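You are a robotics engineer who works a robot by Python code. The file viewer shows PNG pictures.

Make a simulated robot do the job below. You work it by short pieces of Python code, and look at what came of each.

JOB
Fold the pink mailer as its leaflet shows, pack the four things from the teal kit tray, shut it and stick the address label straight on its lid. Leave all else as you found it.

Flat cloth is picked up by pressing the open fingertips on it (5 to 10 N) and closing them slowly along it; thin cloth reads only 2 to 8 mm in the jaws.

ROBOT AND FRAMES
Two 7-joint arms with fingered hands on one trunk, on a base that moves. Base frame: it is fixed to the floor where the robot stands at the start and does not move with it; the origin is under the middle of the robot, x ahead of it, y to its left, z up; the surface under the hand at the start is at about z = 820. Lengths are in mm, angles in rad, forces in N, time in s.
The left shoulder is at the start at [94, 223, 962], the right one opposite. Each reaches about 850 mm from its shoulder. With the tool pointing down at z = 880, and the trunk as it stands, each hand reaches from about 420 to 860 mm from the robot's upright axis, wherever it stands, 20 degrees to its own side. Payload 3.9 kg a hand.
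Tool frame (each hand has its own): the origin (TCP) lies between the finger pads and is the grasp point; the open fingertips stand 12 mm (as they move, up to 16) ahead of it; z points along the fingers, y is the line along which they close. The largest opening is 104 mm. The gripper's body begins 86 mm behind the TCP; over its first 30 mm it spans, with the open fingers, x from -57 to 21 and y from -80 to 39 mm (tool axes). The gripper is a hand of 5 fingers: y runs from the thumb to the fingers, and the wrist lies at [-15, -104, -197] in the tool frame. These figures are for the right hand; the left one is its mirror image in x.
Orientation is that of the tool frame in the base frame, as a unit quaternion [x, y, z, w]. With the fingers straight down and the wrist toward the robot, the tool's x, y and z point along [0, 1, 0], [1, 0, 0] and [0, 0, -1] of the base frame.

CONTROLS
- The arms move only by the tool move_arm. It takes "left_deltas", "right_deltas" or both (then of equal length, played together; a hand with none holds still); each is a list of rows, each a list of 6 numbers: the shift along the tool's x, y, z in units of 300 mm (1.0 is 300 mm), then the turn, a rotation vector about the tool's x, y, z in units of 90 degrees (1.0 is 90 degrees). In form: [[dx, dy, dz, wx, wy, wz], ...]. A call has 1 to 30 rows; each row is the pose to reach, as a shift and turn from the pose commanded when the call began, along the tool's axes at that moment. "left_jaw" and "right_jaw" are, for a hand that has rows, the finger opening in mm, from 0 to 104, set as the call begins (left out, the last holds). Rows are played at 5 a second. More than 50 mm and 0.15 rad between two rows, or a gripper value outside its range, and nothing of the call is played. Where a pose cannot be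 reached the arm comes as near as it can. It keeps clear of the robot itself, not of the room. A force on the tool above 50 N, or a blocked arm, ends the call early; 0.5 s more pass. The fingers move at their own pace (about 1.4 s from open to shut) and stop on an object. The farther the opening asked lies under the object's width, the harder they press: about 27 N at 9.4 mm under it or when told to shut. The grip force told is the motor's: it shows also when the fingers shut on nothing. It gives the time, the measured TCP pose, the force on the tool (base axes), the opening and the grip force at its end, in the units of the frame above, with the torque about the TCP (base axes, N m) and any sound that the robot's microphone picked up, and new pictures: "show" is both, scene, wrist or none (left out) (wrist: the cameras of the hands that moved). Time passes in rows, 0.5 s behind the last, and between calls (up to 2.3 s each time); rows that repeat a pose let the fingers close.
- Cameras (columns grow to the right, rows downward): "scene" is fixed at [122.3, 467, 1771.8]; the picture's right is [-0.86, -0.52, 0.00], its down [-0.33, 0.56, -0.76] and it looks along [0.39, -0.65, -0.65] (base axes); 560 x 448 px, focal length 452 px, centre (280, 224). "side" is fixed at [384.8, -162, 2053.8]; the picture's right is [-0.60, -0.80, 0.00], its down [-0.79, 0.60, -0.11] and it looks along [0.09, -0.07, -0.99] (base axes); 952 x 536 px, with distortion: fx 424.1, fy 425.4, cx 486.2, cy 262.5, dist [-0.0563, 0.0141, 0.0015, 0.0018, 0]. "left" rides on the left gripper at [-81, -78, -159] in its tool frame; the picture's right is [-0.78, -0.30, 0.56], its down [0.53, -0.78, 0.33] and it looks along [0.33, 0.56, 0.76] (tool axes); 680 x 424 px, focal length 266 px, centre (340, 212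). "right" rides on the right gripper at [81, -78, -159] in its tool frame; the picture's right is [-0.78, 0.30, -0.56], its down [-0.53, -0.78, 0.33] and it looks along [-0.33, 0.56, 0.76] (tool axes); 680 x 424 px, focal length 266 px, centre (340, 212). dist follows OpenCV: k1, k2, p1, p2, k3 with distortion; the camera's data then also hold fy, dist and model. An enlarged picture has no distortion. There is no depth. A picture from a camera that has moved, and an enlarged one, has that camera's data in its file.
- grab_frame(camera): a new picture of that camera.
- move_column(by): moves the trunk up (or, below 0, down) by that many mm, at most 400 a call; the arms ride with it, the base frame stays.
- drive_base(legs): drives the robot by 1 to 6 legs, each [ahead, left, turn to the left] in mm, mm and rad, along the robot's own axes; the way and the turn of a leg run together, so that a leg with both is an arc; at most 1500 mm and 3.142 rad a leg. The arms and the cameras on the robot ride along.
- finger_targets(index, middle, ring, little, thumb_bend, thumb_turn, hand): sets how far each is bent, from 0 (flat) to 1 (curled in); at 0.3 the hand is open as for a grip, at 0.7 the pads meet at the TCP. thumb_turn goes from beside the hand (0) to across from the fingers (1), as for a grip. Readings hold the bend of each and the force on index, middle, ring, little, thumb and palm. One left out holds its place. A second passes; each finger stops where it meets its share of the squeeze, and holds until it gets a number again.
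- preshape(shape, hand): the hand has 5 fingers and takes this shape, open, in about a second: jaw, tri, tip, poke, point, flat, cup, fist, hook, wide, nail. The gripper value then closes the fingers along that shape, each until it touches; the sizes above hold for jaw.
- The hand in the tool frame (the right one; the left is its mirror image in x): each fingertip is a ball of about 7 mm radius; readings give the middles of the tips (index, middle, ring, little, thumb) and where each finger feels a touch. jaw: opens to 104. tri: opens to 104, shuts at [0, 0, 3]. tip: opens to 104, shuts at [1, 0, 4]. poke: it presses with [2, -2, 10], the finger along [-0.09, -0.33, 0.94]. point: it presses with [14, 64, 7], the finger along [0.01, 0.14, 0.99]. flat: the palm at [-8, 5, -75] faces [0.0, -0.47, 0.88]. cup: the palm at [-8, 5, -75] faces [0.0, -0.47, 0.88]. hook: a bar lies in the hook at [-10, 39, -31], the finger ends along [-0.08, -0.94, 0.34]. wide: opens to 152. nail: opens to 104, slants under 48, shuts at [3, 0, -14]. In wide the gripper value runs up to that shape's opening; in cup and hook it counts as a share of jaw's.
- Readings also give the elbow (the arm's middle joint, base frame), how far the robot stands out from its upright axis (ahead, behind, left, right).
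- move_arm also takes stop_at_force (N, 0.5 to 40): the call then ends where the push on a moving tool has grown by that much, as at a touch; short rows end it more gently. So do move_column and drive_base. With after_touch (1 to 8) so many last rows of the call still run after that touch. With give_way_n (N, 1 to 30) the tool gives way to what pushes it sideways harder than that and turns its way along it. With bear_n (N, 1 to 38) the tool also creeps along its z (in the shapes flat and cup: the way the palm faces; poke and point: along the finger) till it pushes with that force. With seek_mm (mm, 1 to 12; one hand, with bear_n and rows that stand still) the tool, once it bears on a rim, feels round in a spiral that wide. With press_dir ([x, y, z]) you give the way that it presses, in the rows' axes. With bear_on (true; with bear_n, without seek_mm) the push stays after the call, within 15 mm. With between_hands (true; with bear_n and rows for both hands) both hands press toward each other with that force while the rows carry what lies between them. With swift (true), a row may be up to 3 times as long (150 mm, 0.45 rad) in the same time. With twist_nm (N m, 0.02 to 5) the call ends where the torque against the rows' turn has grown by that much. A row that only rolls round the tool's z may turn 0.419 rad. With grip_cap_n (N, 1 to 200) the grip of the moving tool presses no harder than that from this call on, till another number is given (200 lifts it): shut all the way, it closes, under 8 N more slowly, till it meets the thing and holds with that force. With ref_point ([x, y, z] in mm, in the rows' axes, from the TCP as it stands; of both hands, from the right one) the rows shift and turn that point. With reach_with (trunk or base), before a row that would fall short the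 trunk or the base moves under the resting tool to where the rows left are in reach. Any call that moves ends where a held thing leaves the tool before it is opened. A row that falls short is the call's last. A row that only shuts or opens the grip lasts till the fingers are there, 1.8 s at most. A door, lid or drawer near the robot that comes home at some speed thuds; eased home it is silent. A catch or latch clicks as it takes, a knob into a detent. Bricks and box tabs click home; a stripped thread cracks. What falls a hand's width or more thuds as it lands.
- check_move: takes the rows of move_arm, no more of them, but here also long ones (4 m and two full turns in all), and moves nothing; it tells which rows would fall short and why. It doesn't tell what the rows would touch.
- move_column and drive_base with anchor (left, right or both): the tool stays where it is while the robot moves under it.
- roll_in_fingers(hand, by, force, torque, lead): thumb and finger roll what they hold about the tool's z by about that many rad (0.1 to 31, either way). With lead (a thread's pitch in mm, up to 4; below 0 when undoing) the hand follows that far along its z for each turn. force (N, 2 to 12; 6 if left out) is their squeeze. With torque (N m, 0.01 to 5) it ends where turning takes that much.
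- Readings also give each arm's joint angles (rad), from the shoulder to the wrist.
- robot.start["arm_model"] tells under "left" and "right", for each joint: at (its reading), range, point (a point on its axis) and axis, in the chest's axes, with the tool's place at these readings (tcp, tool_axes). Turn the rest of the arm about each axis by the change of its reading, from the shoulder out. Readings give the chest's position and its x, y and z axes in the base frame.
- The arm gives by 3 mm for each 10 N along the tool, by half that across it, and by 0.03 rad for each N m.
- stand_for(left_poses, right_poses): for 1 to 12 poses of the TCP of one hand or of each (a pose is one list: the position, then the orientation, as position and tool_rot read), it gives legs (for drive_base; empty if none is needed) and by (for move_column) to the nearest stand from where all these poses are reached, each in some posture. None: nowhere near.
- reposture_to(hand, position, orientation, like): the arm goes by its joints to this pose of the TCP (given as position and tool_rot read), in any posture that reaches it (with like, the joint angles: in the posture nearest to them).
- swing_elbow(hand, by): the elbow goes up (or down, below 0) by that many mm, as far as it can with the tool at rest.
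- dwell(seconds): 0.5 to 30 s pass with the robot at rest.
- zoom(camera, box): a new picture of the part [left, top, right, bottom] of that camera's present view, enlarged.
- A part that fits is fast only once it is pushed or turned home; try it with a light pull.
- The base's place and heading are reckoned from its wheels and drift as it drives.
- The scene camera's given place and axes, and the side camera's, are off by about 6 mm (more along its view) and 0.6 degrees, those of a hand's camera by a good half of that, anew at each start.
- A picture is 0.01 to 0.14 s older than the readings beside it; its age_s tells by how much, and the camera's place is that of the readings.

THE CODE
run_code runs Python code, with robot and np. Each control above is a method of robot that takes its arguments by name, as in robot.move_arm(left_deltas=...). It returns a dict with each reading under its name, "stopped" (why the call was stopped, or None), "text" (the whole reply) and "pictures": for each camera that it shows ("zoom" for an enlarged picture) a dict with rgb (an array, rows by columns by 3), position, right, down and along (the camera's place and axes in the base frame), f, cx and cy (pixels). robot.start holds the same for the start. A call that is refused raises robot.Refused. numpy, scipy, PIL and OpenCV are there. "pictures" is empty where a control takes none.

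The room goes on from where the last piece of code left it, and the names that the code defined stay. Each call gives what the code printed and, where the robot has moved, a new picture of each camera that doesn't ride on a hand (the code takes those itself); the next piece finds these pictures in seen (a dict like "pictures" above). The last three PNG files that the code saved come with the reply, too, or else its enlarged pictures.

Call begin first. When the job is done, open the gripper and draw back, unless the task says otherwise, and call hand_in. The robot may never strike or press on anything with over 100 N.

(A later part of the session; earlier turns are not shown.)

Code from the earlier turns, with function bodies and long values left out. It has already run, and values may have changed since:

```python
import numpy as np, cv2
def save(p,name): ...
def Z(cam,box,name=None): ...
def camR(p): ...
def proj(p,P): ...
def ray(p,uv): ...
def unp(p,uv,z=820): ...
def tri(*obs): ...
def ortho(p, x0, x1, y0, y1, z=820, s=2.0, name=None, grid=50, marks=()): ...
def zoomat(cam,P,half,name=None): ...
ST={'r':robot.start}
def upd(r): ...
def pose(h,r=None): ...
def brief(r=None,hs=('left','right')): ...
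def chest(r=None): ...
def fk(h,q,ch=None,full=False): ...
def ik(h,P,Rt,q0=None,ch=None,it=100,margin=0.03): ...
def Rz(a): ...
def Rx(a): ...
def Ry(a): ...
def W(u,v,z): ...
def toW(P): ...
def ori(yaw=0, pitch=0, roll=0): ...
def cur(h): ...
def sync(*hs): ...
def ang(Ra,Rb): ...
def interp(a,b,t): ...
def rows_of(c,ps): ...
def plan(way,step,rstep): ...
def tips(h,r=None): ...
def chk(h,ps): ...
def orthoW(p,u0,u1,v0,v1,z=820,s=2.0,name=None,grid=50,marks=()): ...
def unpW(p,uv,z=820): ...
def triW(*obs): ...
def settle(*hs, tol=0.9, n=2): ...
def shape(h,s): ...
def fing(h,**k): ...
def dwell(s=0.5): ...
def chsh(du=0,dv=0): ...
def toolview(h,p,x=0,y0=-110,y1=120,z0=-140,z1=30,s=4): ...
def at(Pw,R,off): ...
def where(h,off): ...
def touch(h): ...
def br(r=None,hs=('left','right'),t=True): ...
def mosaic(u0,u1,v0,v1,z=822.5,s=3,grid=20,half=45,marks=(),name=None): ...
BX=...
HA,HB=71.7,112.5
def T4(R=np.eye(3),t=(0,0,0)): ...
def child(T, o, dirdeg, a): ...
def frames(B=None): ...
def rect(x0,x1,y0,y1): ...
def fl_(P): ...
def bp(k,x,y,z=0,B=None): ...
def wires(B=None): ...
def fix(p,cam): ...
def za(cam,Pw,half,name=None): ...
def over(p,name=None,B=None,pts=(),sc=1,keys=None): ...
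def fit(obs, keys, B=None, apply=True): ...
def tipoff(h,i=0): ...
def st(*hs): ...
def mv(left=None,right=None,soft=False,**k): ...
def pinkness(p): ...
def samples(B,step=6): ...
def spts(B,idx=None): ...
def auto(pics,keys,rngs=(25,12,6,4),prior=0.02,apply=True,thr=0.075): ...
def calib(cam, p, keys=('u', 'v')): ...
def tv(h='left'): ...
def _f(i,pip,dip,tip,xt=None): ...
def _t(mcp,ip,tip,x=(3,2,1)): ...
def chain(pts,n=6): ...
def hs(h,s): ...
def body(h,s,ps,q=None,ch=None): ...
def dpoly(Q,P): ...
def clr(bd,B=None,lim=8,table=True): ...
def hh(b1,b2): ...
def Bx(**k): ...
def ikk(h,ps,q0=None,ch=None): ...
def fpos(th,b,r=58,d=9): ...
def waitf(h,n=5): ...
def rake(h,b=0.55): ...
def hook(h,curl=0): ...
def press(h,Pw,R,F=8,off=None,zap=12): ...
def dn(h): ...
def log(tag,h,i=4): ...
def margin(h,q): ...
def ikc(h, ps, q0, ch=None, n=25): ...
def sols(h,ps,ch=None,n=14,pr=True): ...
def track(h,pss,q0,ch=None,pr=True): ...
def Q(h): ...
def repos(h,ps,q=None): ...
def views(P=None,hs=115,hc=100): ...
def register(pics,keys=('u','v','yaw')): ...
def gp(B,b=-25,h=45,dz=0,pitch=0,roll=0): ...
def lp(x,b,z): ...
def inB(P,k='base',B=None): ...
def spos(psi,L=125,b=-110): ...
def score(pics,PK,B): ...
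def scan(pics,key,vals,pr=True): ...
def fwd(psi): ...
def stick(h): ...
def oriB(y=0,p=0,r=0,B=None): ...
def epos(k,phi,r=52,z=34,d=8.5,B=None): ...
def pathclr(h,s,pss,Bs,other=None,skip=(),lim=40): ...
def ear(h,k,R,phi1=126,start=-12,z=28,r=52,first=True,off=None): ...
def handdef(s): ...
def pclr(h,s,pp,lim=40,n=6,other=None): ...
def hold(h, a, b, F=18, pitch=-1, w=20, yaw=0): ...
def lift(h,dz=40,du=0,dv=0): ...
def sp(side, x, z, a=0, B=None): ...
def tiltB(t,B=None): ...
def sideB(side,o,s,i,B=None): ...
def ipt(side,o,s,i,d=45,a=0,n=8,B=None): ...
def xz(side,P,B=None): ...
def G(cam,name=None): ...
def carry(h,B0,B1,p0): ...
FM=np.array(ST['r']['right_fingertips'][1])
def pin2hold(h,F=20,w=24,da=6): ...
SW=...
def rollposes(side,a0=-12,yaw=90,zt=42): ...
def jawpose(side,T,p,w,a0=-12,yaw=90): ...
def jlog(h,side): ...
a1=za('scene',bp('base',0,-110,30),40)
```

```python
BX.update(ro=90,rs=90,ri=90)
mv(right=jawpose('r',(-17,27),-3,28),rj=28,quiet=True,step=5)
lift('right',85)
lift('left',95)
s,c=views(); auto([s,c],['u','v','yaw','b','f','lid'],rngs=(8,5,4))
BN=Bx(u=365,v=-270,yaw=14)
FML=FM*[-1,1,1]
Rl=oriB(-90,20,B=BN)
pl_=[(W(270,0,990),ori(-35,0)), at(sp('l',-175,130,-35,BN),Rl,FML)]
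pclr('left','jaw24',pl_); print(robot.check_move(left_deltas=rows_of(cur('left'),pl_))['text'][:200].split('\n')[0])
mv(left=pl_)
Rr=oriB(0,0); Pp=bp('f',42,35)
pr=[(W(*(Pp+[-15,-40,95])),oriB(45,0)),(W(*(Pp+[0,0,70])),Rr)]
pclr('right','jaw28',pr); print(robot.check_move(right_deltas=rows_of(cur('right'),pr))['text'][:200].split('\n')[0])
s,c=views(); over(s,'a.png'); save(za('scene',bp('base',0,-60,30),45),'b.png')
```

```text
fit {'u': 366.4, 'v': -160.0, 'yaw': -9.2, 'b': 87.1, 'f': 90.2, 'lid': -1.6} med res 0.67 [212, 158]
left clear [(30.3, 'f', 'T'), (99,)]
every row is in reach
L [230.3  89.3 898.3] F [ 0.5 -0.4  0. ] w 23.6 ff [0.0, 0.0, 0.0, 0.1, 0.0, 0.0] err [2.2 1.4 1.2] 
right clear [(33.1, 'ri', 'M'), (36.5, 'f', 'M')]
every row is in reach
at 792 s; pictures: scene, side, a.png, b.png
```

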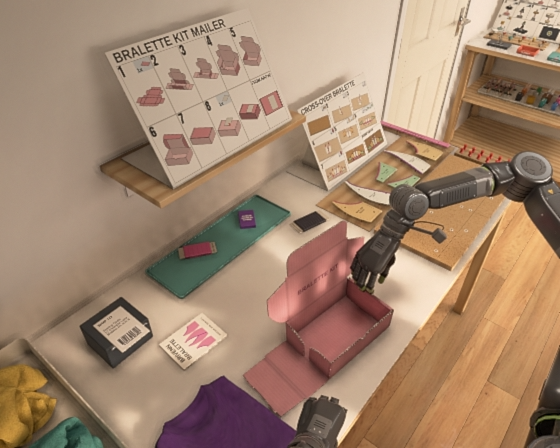

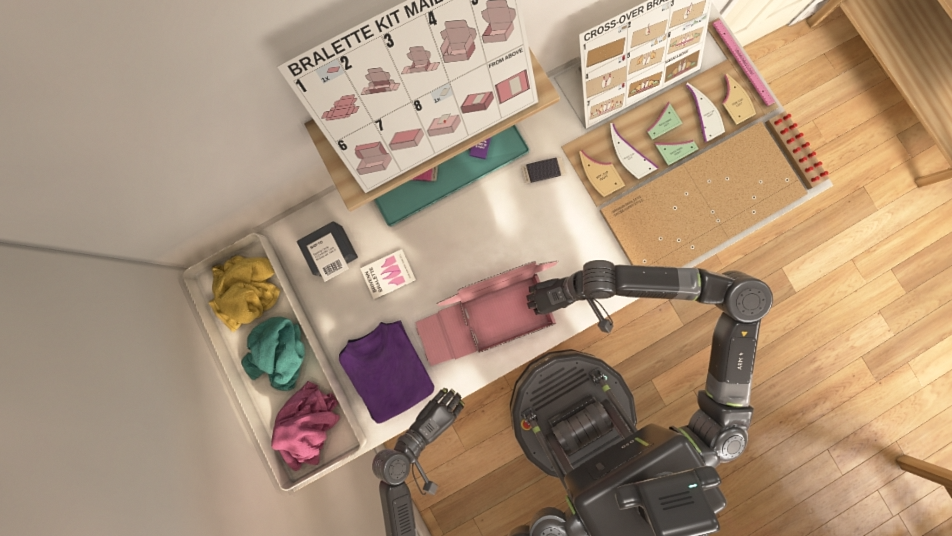

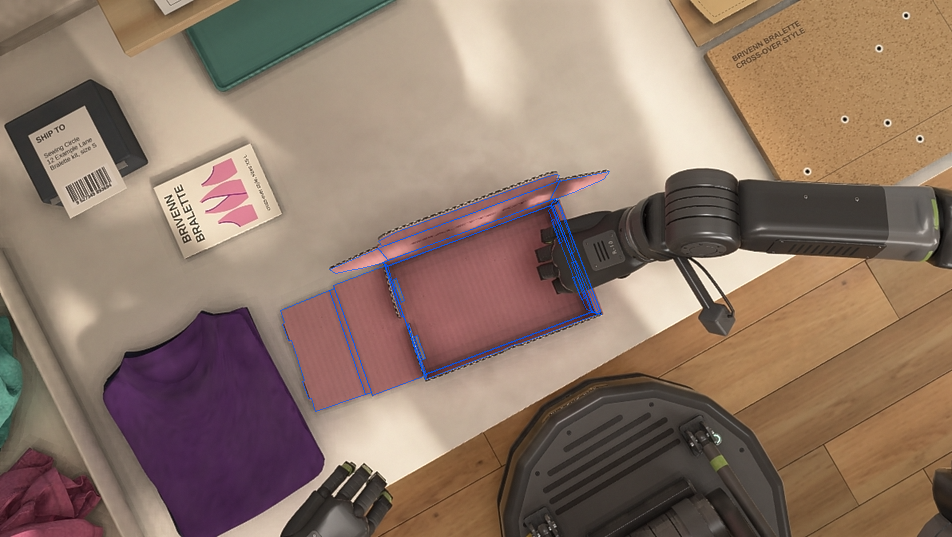

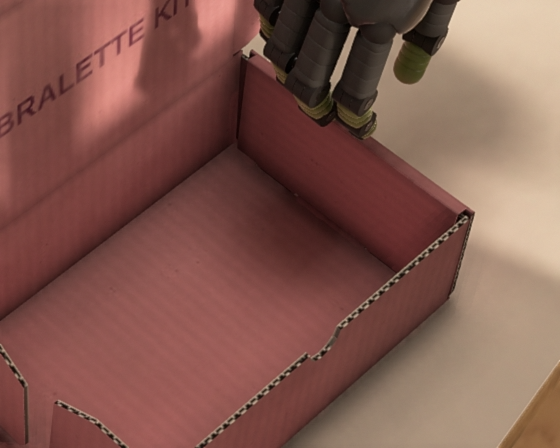

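```python
shape('left','flat')
mv(right=pr,rj=36,quiet=True); st('right')
mv(right=(W(*Pp),Rr),step=12,quiet=True); st('right')
fing('left',thumb_bend=0)
src='''
def pinch(h,cap=14):
    mv(quiet=True,hold=4,grip_cap_n=cap,**{h:(None,None),h[0]+'j':14})
    fing(h,index=0.8,middle=0.8,thumb_bend=0.8); dwell(0.5); br(hs=[h])
'''
open('h23.py','w').write(src); exec(src)
pinch('right',18)
B0=dict(BX); PR0=cur('right')
BN=Bx(u=368,v=-270,yaw=20)
mv(right=[carry('right',B0,Bx(u=B0['u']+(BN['u']-B0['u'])*t,v=B0['v']+(BN['v']-B0['v'])*t,yaw=B0['yaw']+(BN['yaw']-B0['yaw'])*t),PR0) for t in np.linspace(0,1,7)[1:]],step=12,hold=2)
BX.update(u=365,v=-272,yaw=15)
s,c=views(); auto([s,c],['u','v','yaw']); auto([s,c],['u','v','yaw','b','f','lid'],rngs=(5,4)); over(s,'a.png'); over(c,'b.png'); print(ST['r']['left_fingertips'])
```

```text
R [ 291.3 -183.   863.2] F [ 0.1  0.3 -0.1] w 0.0 ff [8.4, 7.6, 0.1, 0.0, 16.1, 0.0] err [ 1.1  0.1 -0.3]  touch I:[8.3 4.4 1.8]@[ 297.  -175.5  861.4] M:[-10.8   4.2   0.9]@[ 293.8 -194.3  862.3] T:[ 1.1  1.4 -0.6]@[ 292.9 -182.1  863.8]
R [ 313.9 -324.2  862.5] F [ 0.6 -0.1  0.1] w 0.0 ff [9.4, 6.1, 0.0, 0.0, 15.6, 0.1] err [ 1.2  3.2 -1. ]  touch I:[8.1 4.9 2.5]@[ 315.7 -314.9  860. ] M:[-9.6  3.3  0.9]@[ 320.3 -332.1  861.6] T:[1.4 1.5 0.2]@[ 314.9 -322.3  862.3]
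fit {'u': 375.7, 'v': -270.9, 'yaw': 14.9} med res 1.22 [254, 260]
fit {'u': 374.0, 'v': -271.3, 'yaw': 14.7, 'b': 85.6, 'f': 91.3, 'lid': -0.8} med res 0.74 [270, 266]
[[-11.4, 96.0, -23.8], [11.2, 105.8, -19.9], [33.3, 97.9, -23.6], [55.1, 74.4, -35.8], [-108.2, -45.6, -90.1]]
at 810 s; pictures: scene, side, a.png, b.png
```

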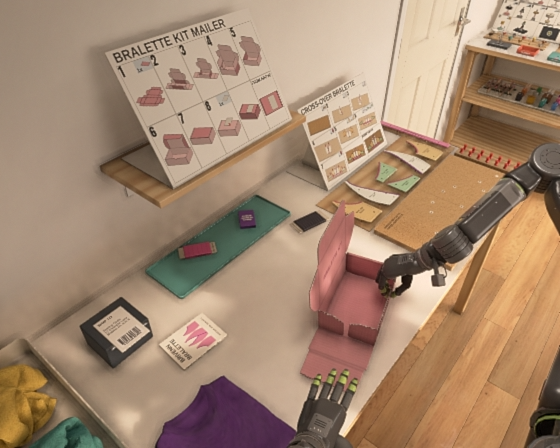

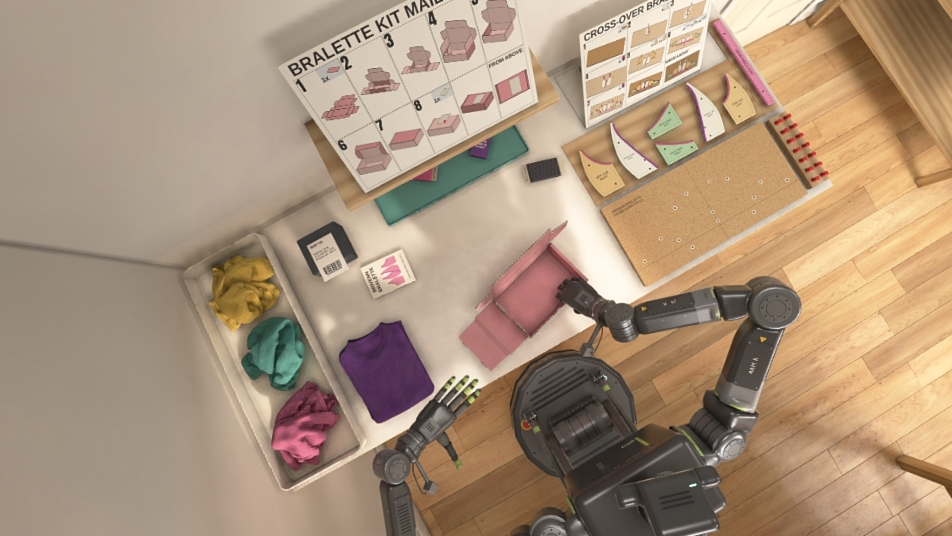

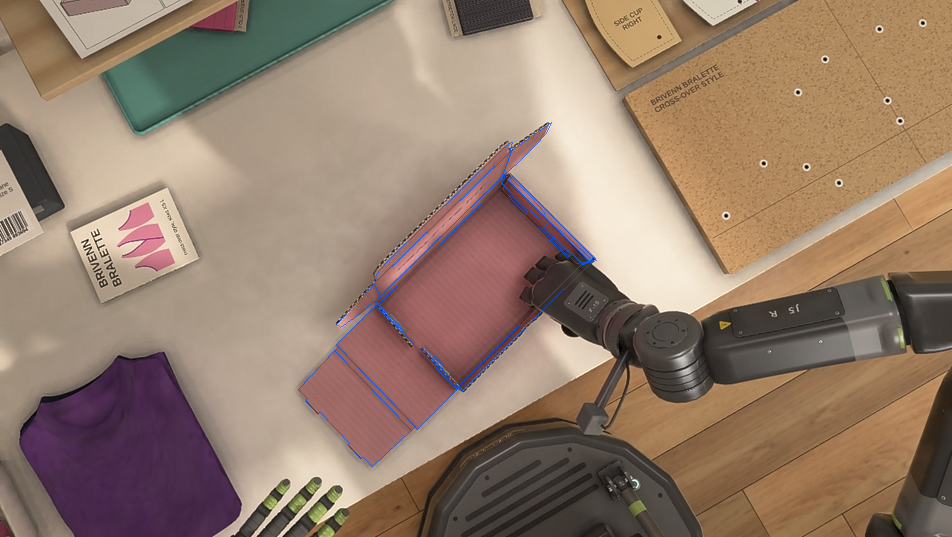

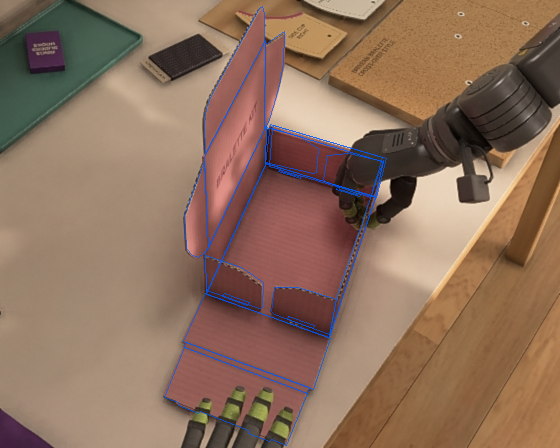

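```python
B0=dict(BX); PR0=cur('right')
mv(right=[carry('right',B0,tiltB(t,B0),PR0) for t in (3,6,9,12)],step=7,hold=1)
BX.update(tiltB(12,B0))
s,c=views(); auto([s,c],['u','v','yaw'],rngs=(10,6,4))
def untilt():
    B0=dict(BX); B0['tilt']=0; B0['z']=821.5
    d=bp('base',HA,0,0)-bp('base',HA,0,0,B0); B0['u']+=d[0]; B0['v']+=d[1]; return B0
B1=untilt()
FML=np.array(ST['r']['left_fingertips'][1]); R=oriB(-90,20)
p0=at(sp('l',-168,12,-48,B1),R,FML)
bd=body('left','spread',p0,Q('left')); print(clr(bd,lim=20)); m=(bd[0][:,0]>255)&(bd[0][:,1]>110); print('over shirt', (bd[0][m,2]-bd[1][m]).min() if m.any() else None)
mv(left=at(sp('l',-170,45,-48,B1),R,FML),step=25,quiet=True); st('left')
mv(left=p0,step=10,quiet=True); st('left'); print(tips('left'))
over(za('side',bp('li',30,0),60),'a.png'); over(za('scene',bp('li',30,0),60),'b.png'); over(G('left'),'c.png',sc=1.5)
```

```text
R [ 327.8 -324.7  892.4] F [-0.9  0.6 -0.3] w 0.0 ff [9.2, 6.3, 0.0, 0.0, 15.6, 0.0] err [ 3.6 -0.3 -0.4]  touch I:[7.4 5.3 2.4]@[ 329.7 -316.   889.1] M:[-8.8  2.3  1.2]@[ 332.7 -332.2  890.6] T:[ 2.2  1.  -0.9]@[ 328.2 -322.2  893.1]
fit {'u': 376.5, 'v': -272.3, 'yaw': 14.5} med res 0.66 [288, 223]
[(5.4, 'table', 'M'), (7.4, 'table', 'I'), (9.3, 'table', 'R'), (11.1, 'table', 'L')]
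over shirt None
[[233.6  -8.1 833.8]
 [258.1 -12.8 833.7]
 [277.4   1.  834.7]
 [292.7  31.8 840.9]
 [101.7 119.3 847.2]]
at 817 s; pictures: scene, side, a.png, b.png, c.png
```

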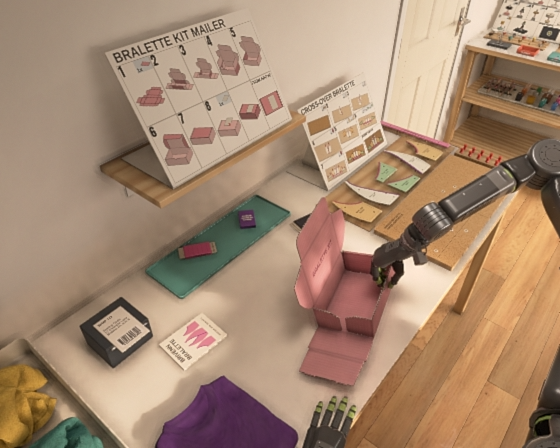

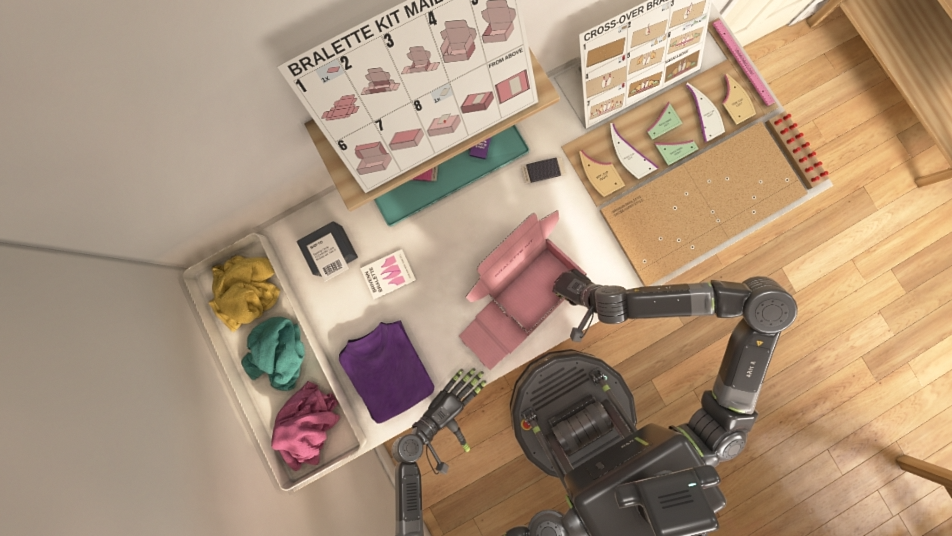

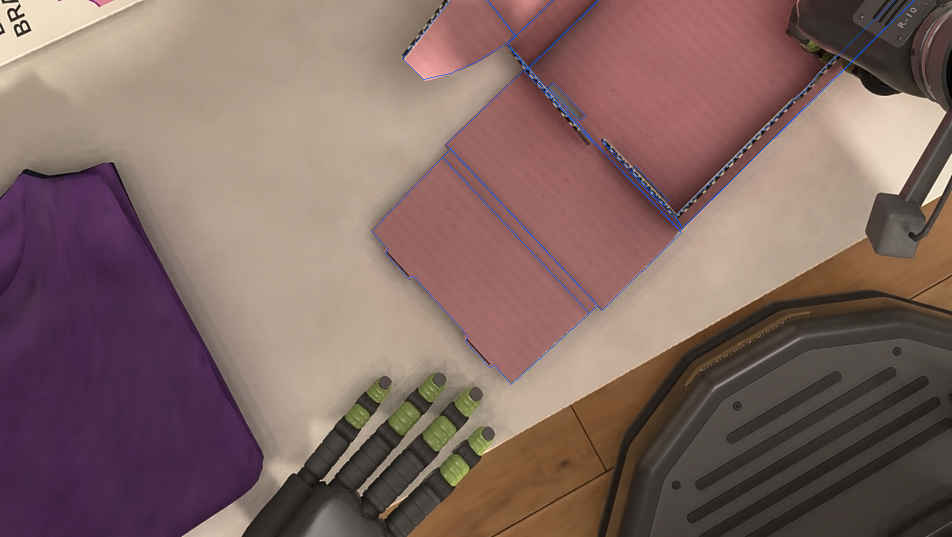

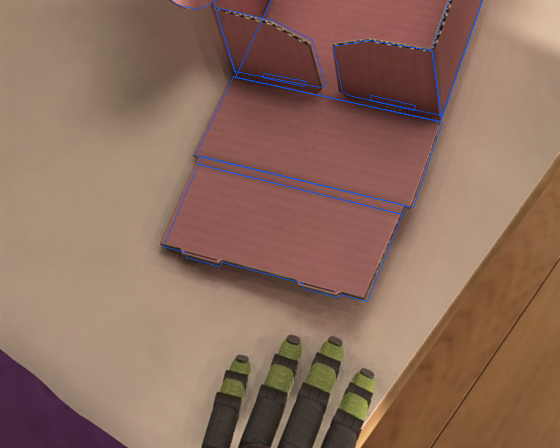

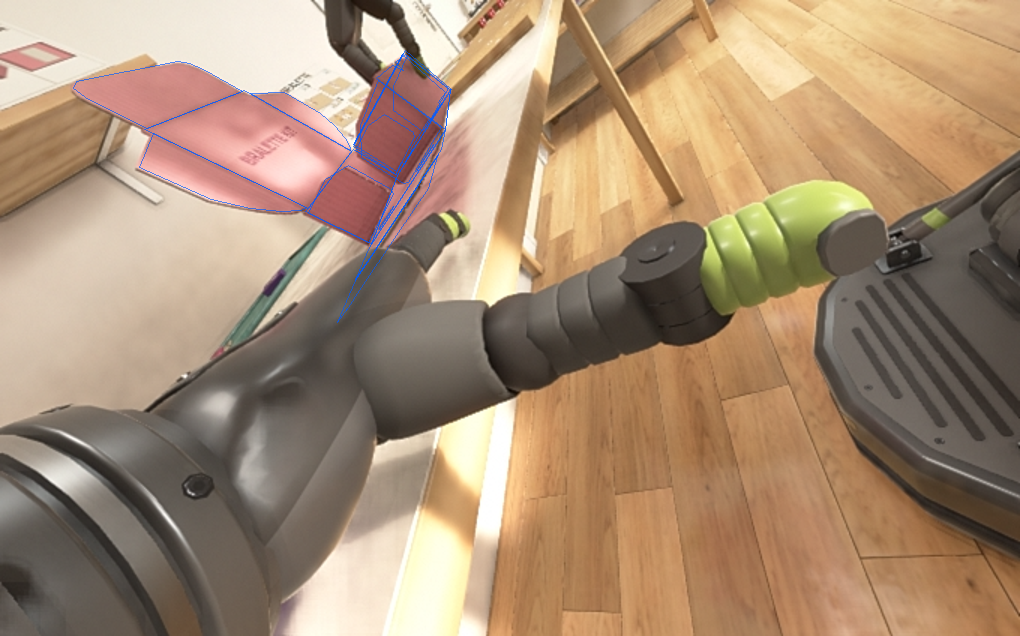

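```python
mv(left=[at(sp('l',-122,11,-48,B1),R,FML),at(sp('l',-120,12,-32,B1),R,FML)],step=7,hold=1,quiet=True); log('in','left',1)
mv(right=[carry('right',B0,tiltB(t,B0),PR0) for t in (9,6,3,0)],step=7,hold=1,quiet=True)
BX.update(B1); BX['lo']=9
s=za('side',(BX['u']+30,BX['v'],840),115); auto([s],['u','v','yaw'],rngs=(10,6,4))
pin2hold('right',da=4)
s,c=views(); auto([s,c],['u','v','yaw'],rngs=(10,6)); auto([s,c],['u','v','yaw','b','f','lo'],rngs=(5,4)); over(s,'a.png'); over(c,'b.png'); log('','left',1)
```

```text
in [286.6 -55.1 832.5] F [-1.1  0.1  0. ] [0.0, 0.0, 0.0, 0.0, 0.0, 0.1] | other [0.3 0.3 0. ] []
fit {'u': 375.4, 'v': -275.7, 'yaw': 13.6} med res 0.67 [251]
R [ 321.7 -324.2  835.7] F [-0.5 -0.8  0.6] w 24.9 ff [1.4, 0.0, 0.0, 0.1, 0.0, 0.1]   touch I:[10.1 19.3 12.1]@[ 337.8 -309.8  823.3]
  STOP: stopped in row 7 (right hand): the force on the tool changed by as much as was asked; the commanded pose now l
R [ 320.3 -324.   834.6] F [-0.4 -2.  17.3] w 24.7 ff [14.6, 6.5, 0.0, 0.0, 0.1, 0.0]   touch I:[10.4 18.1 12.1]@[ 335.5 -309.6  822.7] M:[-9.  16.9 12.5]@[ 338.9 -328.7  822.2]
fit {'u': 375.1, 'v': -275.2, 'yaw': 13.4} med res 0.98 [259, 262]
fit {'u': 375.9, 'v': -274.7, 'yaw': 13.6, 'b': 86.2, 'f': 91.0, 'lo': 12.6} med res 0.70 [257, 262]
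 [283.  -56.  834.2] F [ 0.1  0.2 -0.5] [0.0, 0.4, 0.0, 0.1, 0.0, 0.1] | other [-0.4 -2.  17.3] [('M', [10.5, 93.2, -42.4])]
at 829 s; pictures: scene, side, a.png, b.png
```

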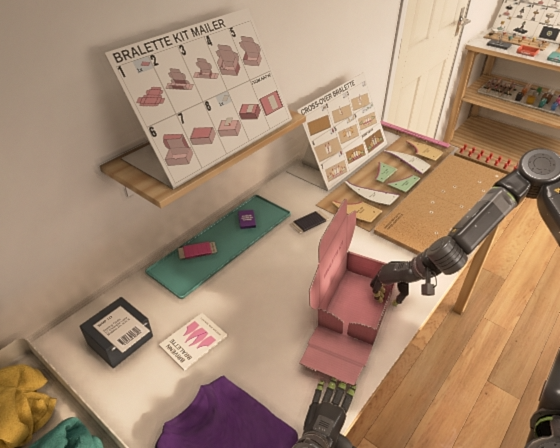

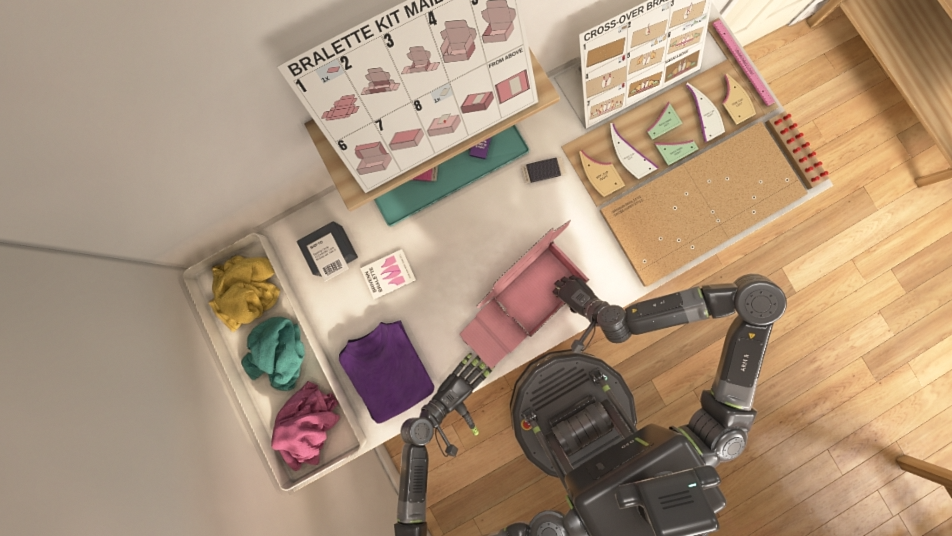

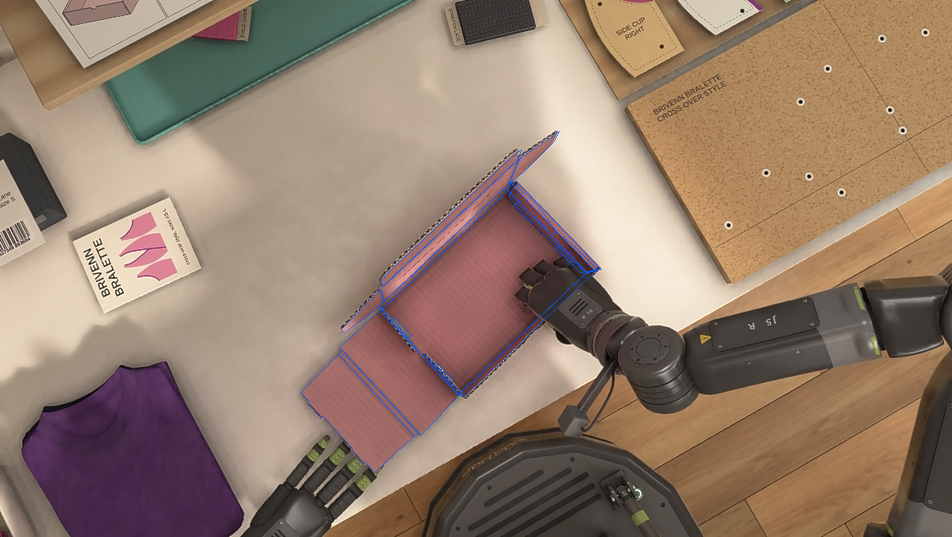

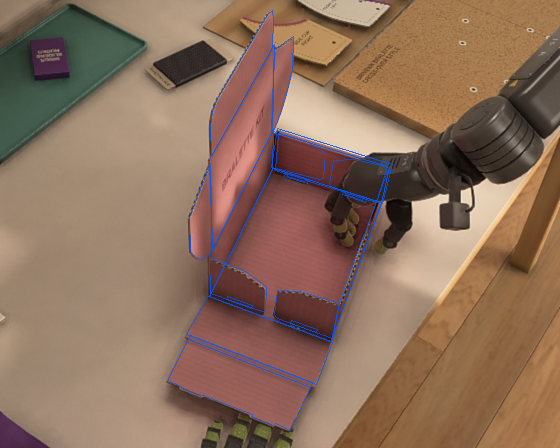

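```python
R=oriB(-88,20)
oth=body('right','jaw24',pose('right'),Q('right'))
pss=[];Bs=[]
for (o,s_,i_,a),p in zip(SW,(20,)*7+(18,15,12,10)):
    P,B=ipt('l',o,s_,i_,d=42 if p==20 else 45,a=a if o>15 else -34); pss.append(at(P,oriB(-88,p),FML)); Bs.append(B)
print(pathclr('left','spread',pss,Bs,other=oth,skip=[('li',k) for k in 'IMRL']))
r=robot.check_move(left_deltas=rows_of(cur('left'),pss)); print(r['text'][:200].split('\n')[0])
mv(left=pss[:4],step=10,hold=1,quiet=True); log(50,'left',1)
mv(left=pss[4:7],step=10,hold=1,quiet=True); log(89,'left',1)
over(G('right'),'b.png',B=Bs[6],sc=1.5); over(za('side',bp('base',0,110,50),45),'c.png',B=Bs[6])
print(toW(ST['r']['left_elbow']))
```

```text
((10.0, 'ls', 'L'), (72.0, 'M', 'palm'))
every row is in reach
50 [304.2 -98.7 914.1] F [-0.3  0.7 -0.5] [0.1, 0.8, 0.0, 0.1, 0.1, 0.0] | other [-3.5 -2.6 20.4] [('M', [5.9, 112.6, -17.6])]
89 [ 323.6 -183.5  940.2] F [0.1 2.3 0.2] [0.1, 1.3, 0.0, 0.0, 0.1, 0.0] | other [-3.  -2.1 20.5] [('M', [7.9, 112.8, -16.7])]
[  58.3  296.1 1027.4]
at 835 s; pictures: scene, side, b.png, c.png
```

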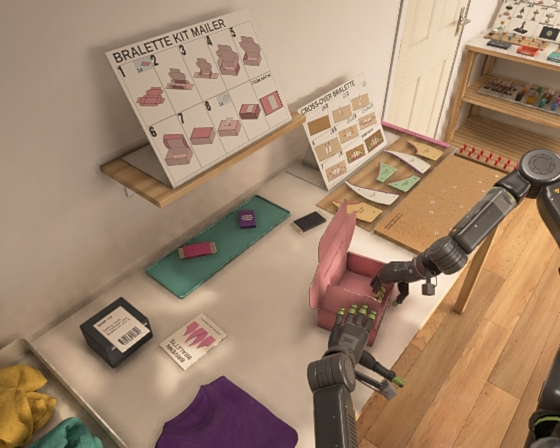

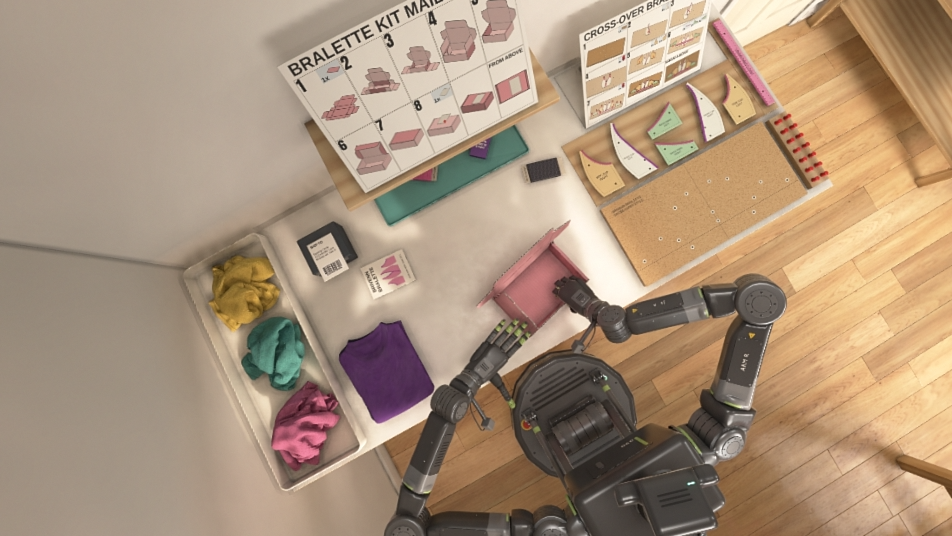

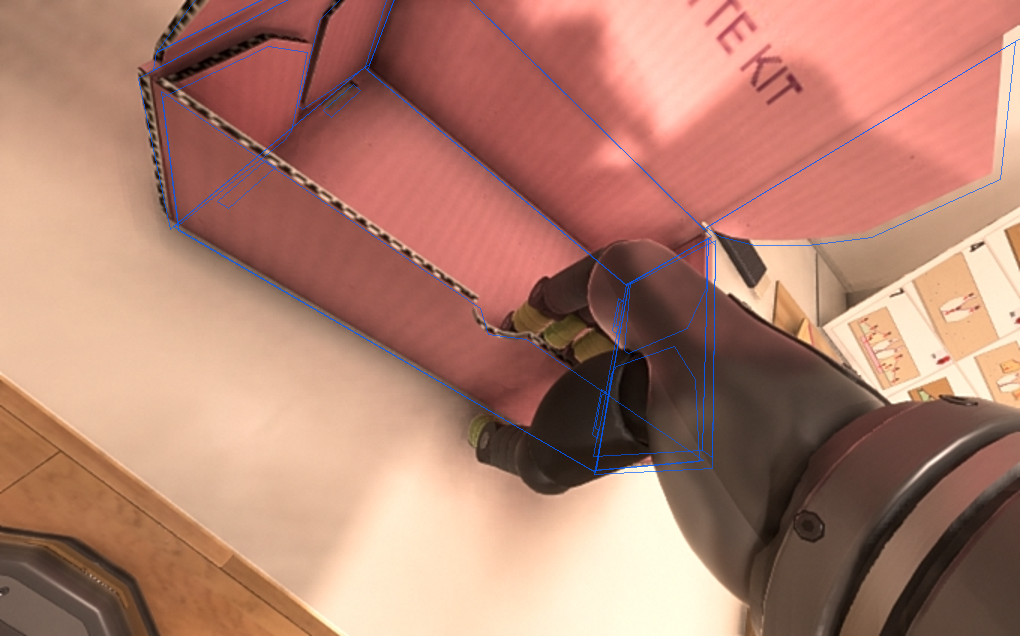

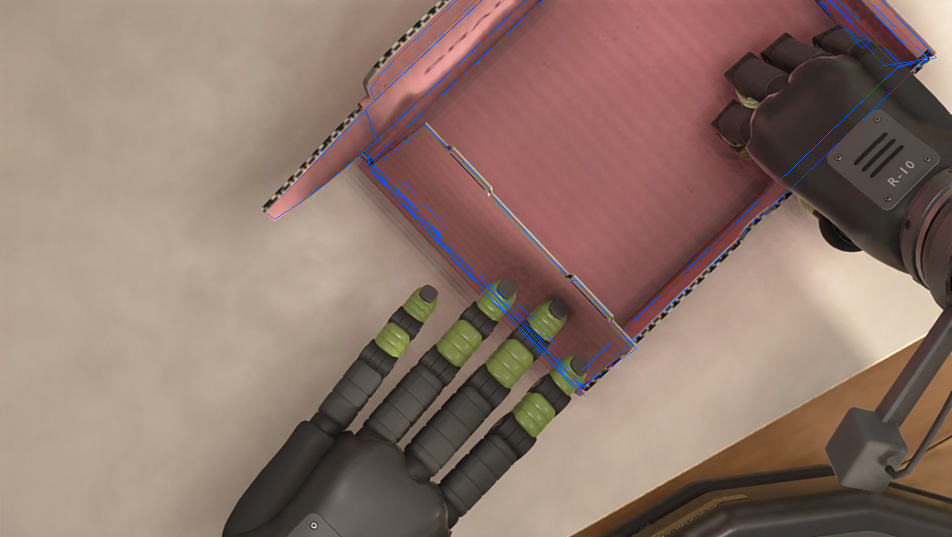

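```python
mv(left=pss[7:9],step=8,hold=1,quiet=True); log(62,'left',1)
mv(left=pss[9:],step=8,hold=1,quiet=True); log(98,'left',1)
over(G('right'),'b.png',B=Bs[-1],sc=1.5); save(za('side',bp('base',0,80,70),30),'c.png'); save(za('scene',bp('base',0,80,70),40),'a.png')
```

```text
62 [ 330.4 -211.1  926.2] F [0.5 1.4 1.1] [0.0, 2.2, 0.0, 0.1, 0.1, 0.1] | other [-2.8 -2.2 19.6] [('M', [10.4, 107.8, -14.7])]
98 [ 333.  -223.5  901.1] F [-0.2  0.9  1.4] [0.0, 1.9, 0.0, 0.0, 0.1, 0.0] | other [-3.3 -0.8 19.4] [('M', [11.0, 107.1, -15.3])]
at 838 s; pictures: scene, side, b.png, c.png, a.png
```

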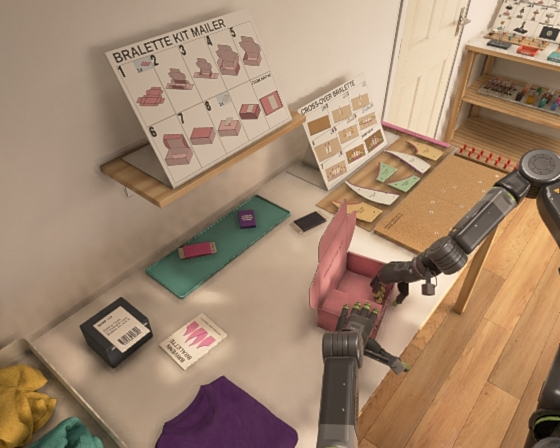

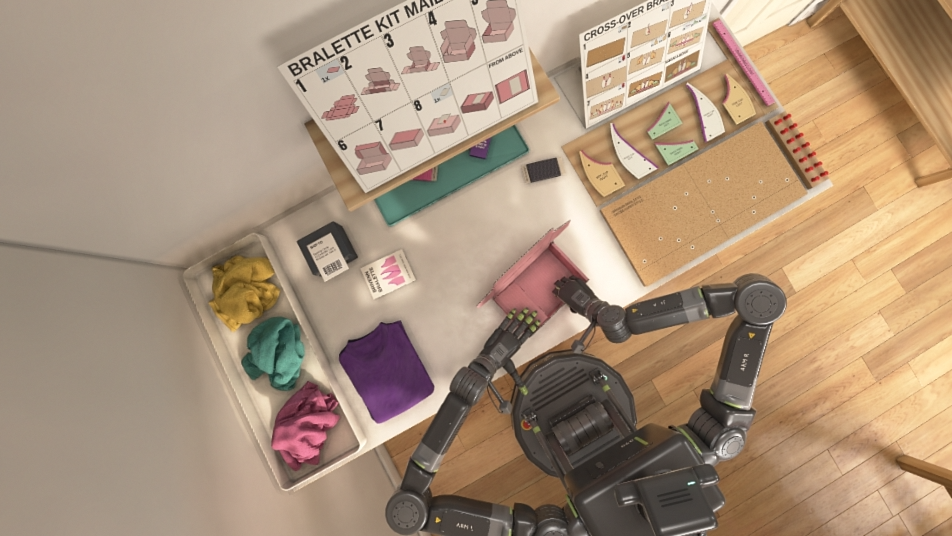

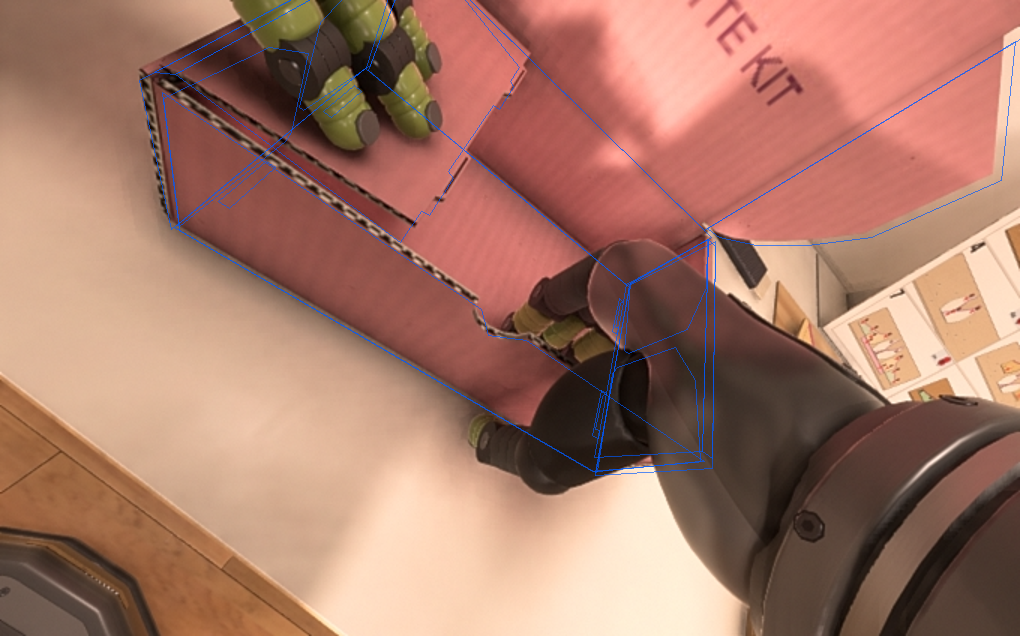

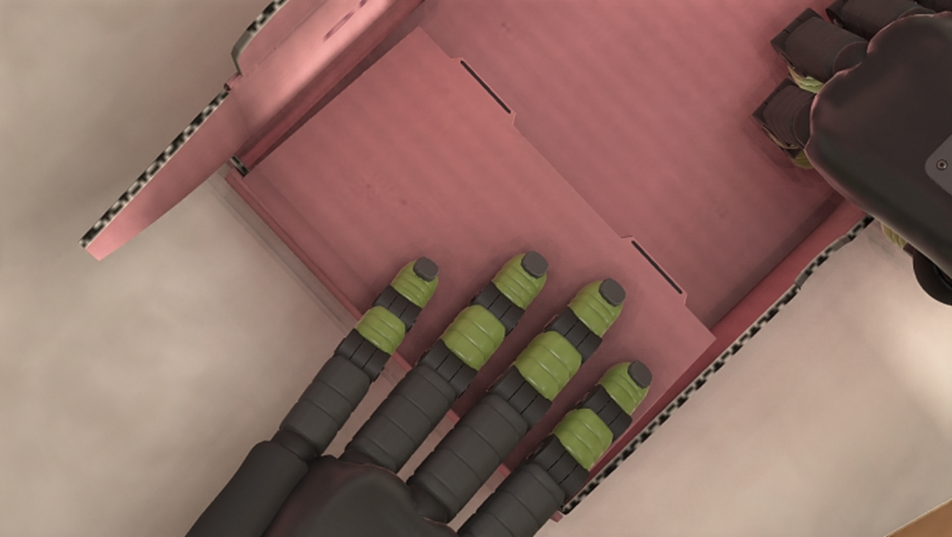

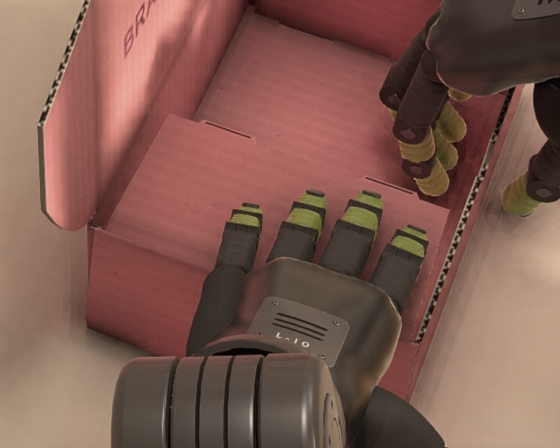

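```python
back=[at(ipt('l',o,s_,i_,d=44,a=-28)[0],oriB(-88,p),FML) for o,s_,i_,p in ((90,35,30,14),(85,22,18,18),(65,18,12,20),(45,15,10,20))]
mv(left=back,step=14,quiet=True); log('back','left',1)
mv(left=(cur('left')[0]+W(-10,45,50),None),quiet=True)
shape('left','jaw'); mv(left=(None,None),lj=58,hold=4,quiet=True); waitf('left')
s,c=views(); pl=G('left'); pr_=G('right')
BX.update(lo=62,ls=30,li=20)
auto([s,c,pl,pr_],['u','v','yaw','lo','ls'],rngs=(10,6,4))
RP=rollposes('l')
for ps,w,B,inf in RP[:9]:
    bd=body('left','jaw%d'%max(w,0),ps)
    print(round(B['lo']),round(B['ls']+B['li']),'w %.0f'%w,[x for x in clr(bd,B,lim=10) if x[1] not in('li','lo','fl')],hh(bd,oth))
print(hh(body('left','jaw30',jawpose('l',(-9,37),-22,30)),oth))
r=robot.check_move(left_deltas=rows_of(cur('left'),[x[0] for x in RP[:9]]+[jawpose('l',(-9,37),-22,30)])); print(r['text'][:200].split('\n')[0])
over(za('scene',bp('base',0,110,50),60),'a.png'); over(pl,'b.png',sc=1.5)
```

```text
back [304.3 -96.9 913.3] F [-0.2  0.6  0.1] [0.0, 0.0, 0.0, 0.0, 0.0, 0.0] | other [-2.8 -2.9 20. ] []
fit {'u': 376.3, 'v': -272.6, 'yaw': 13.8, 'lo': 63.5, 'ls': 26.6} med res 1.08 [318, 238, 193, 92]
50 50 w 58 [] (146.8, 'I', 'cam')
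68 56 w 58 [] (122.0, 'I', 'cam')
82 63 w 58 [] (97.6, 'I', 'palm')
90 77 w 58 [] (76.6, 'I', 'palm')
90 94 w 56 [] (71.4, 'I', 'palm')
90 110 w 50 [] (68.7, 'I', 'palm')
90 126 w 42 [] (67.8, 'I', 'palm')
90 140 w 35 [(9.4, 'ls', 'T')] (70.0, 'I', 'palm')
90 153 w 28 [(6.9, 'ls', 'T')] (74.3, 'I', 'palm')
(39.2, 'cam', 'cam')
every row is in reach
at 846 s; pictures: scene, side, a.png, b.png
```

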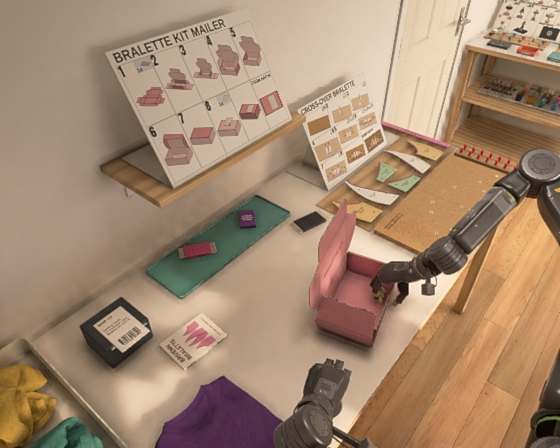

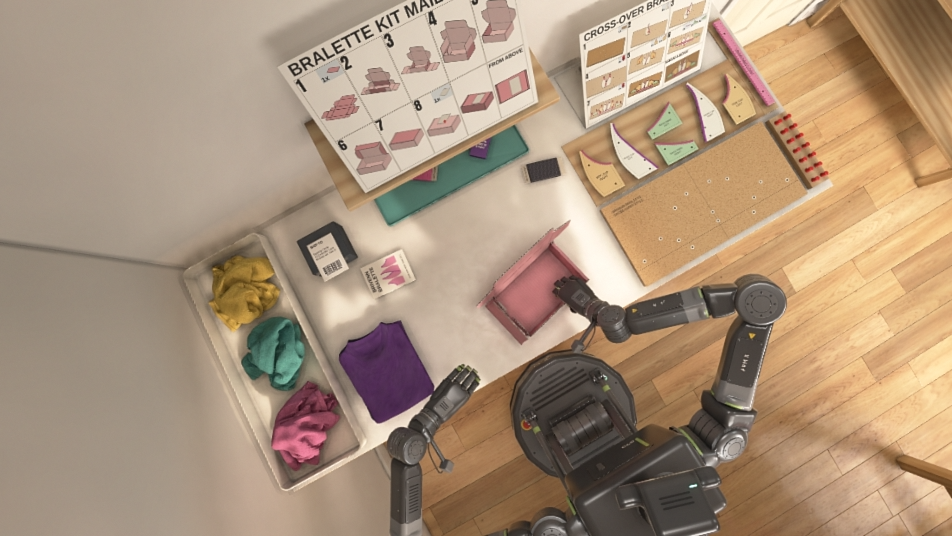

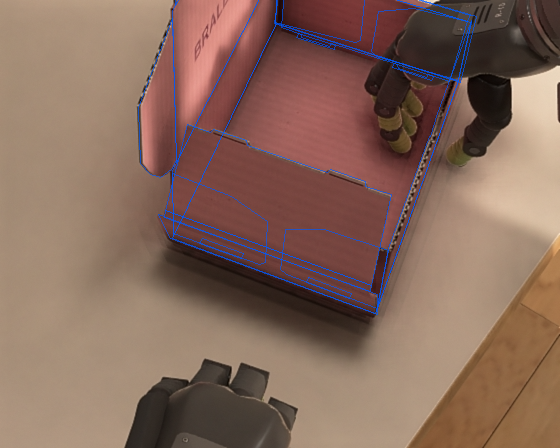

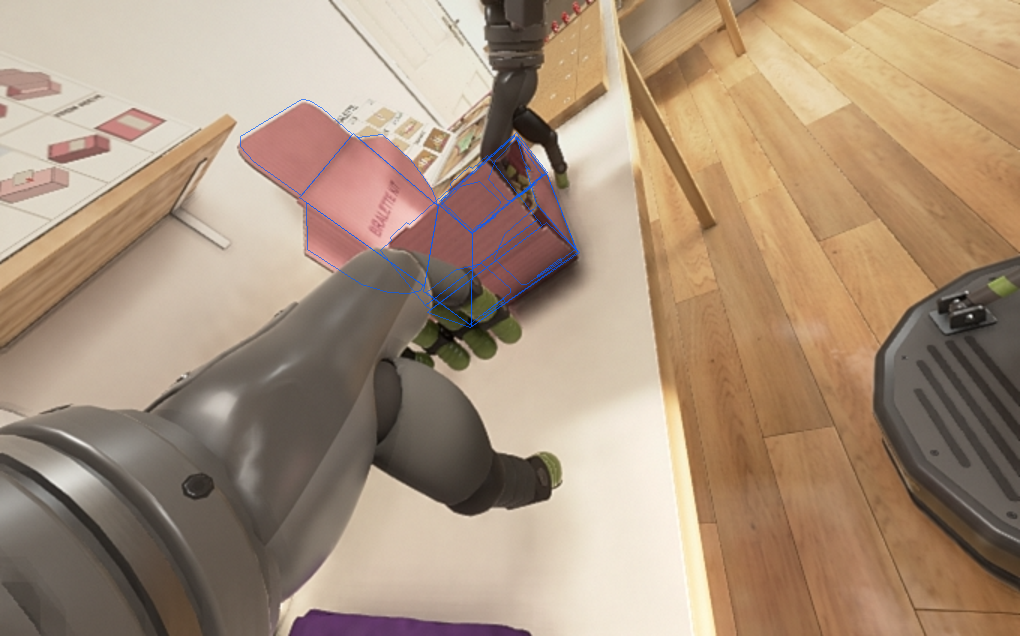

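```python
ps0=RP[0][0]
mv(left=[(ps0[0]+W(-5,30,15),ps0[1])],lj=58,step=25,quiet=True,grip_cap_n=200); st('left')
mv(left=[x[0] for x in RP[:5]],step=9,hold=1,quiet=True); jlog('left','l')
for k in (5,6,7,8):
    ps,w,B,inf=RP[k]
    mv(left=ps,lj=w,step=5,rstep=0.07,quiet=True); jlog('left','l')
over(G('right'),'b.png',B=B,sc=1.5); save(za('side',bp('base',0,80,70),35),'c.png')
```

```text
w58 [ 360.1 -216.   901.6] F [0.  0.4 1.2] [0.3, 1.6, 0.0, 0.0, 0.1, 0.0] | other [-2.3 -0.3 19.7] [('M', [10.3, 37.1, 12.4])]
     [ 52.6  79.3  53.7  80.1 -10.6  41.6]
w46 [ 360.2 -212.5  886. ] F [-1.6  2.2  0.9] [1.4, 0.6, 0.0, 0.1, 4.0, 0.0] | other [-2.1 -1.3 20.2] [('I', [-6.2, 26.0, 8.6]), ('M', [12.7, 29.6, 11.8]), ('T', [-0.5, -23.7, 5.2])]
     [47.8 63.4 50.2 64.5 -7.3 42.9]
w42 [ 360.1 -209.2  874.4] F [-0.   0.8  2.4] [1.3, 0.9, 0.0, 0.0, 0.8, 0.1] | other [-2.4 -0.7 19.3] [('I', [-6.3, 23.8, 8.1]), ('M', [12.3, 27.2, 11.9]), ('T', [-1.0, -21.1, 3.7])]
     [45.4 52.6 47.  52.9 -9.  42.4]
w36 [ 358.8 -204.2  866.4] F [-0.7 -1.1  2.1] [2.0, 1.2, 0.0, 0.0, 2.8, 0.0] | other [-1.4 -1.5 20.1] [('I', [-6.6, 20.1, 7.4]), ('M', [12.3, 24.1, 11.1]), ('T', [-0.1, -16.2, 2.4])]
     [40.  43.4 41.8 44.9 -9.1 43.7]
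w30 [ 355.7 -196.   859.1] F [-1.2  1.9  2.9] [2.6, 0.6, 0.0, 0.0, 6.1, 0.0] | other [-1.4 -1.7 20.8] [('I', [-6.3, 16.1, 6.2]), ('M', [11.2, 16.0, 6.4]), ('T', [-0.1, -12.8, 0.9])]
     [32.3 37.6 33.1 37.6 -5.9 40.2]
at 857 s; pictures: scene, side, b.png, c.png
```

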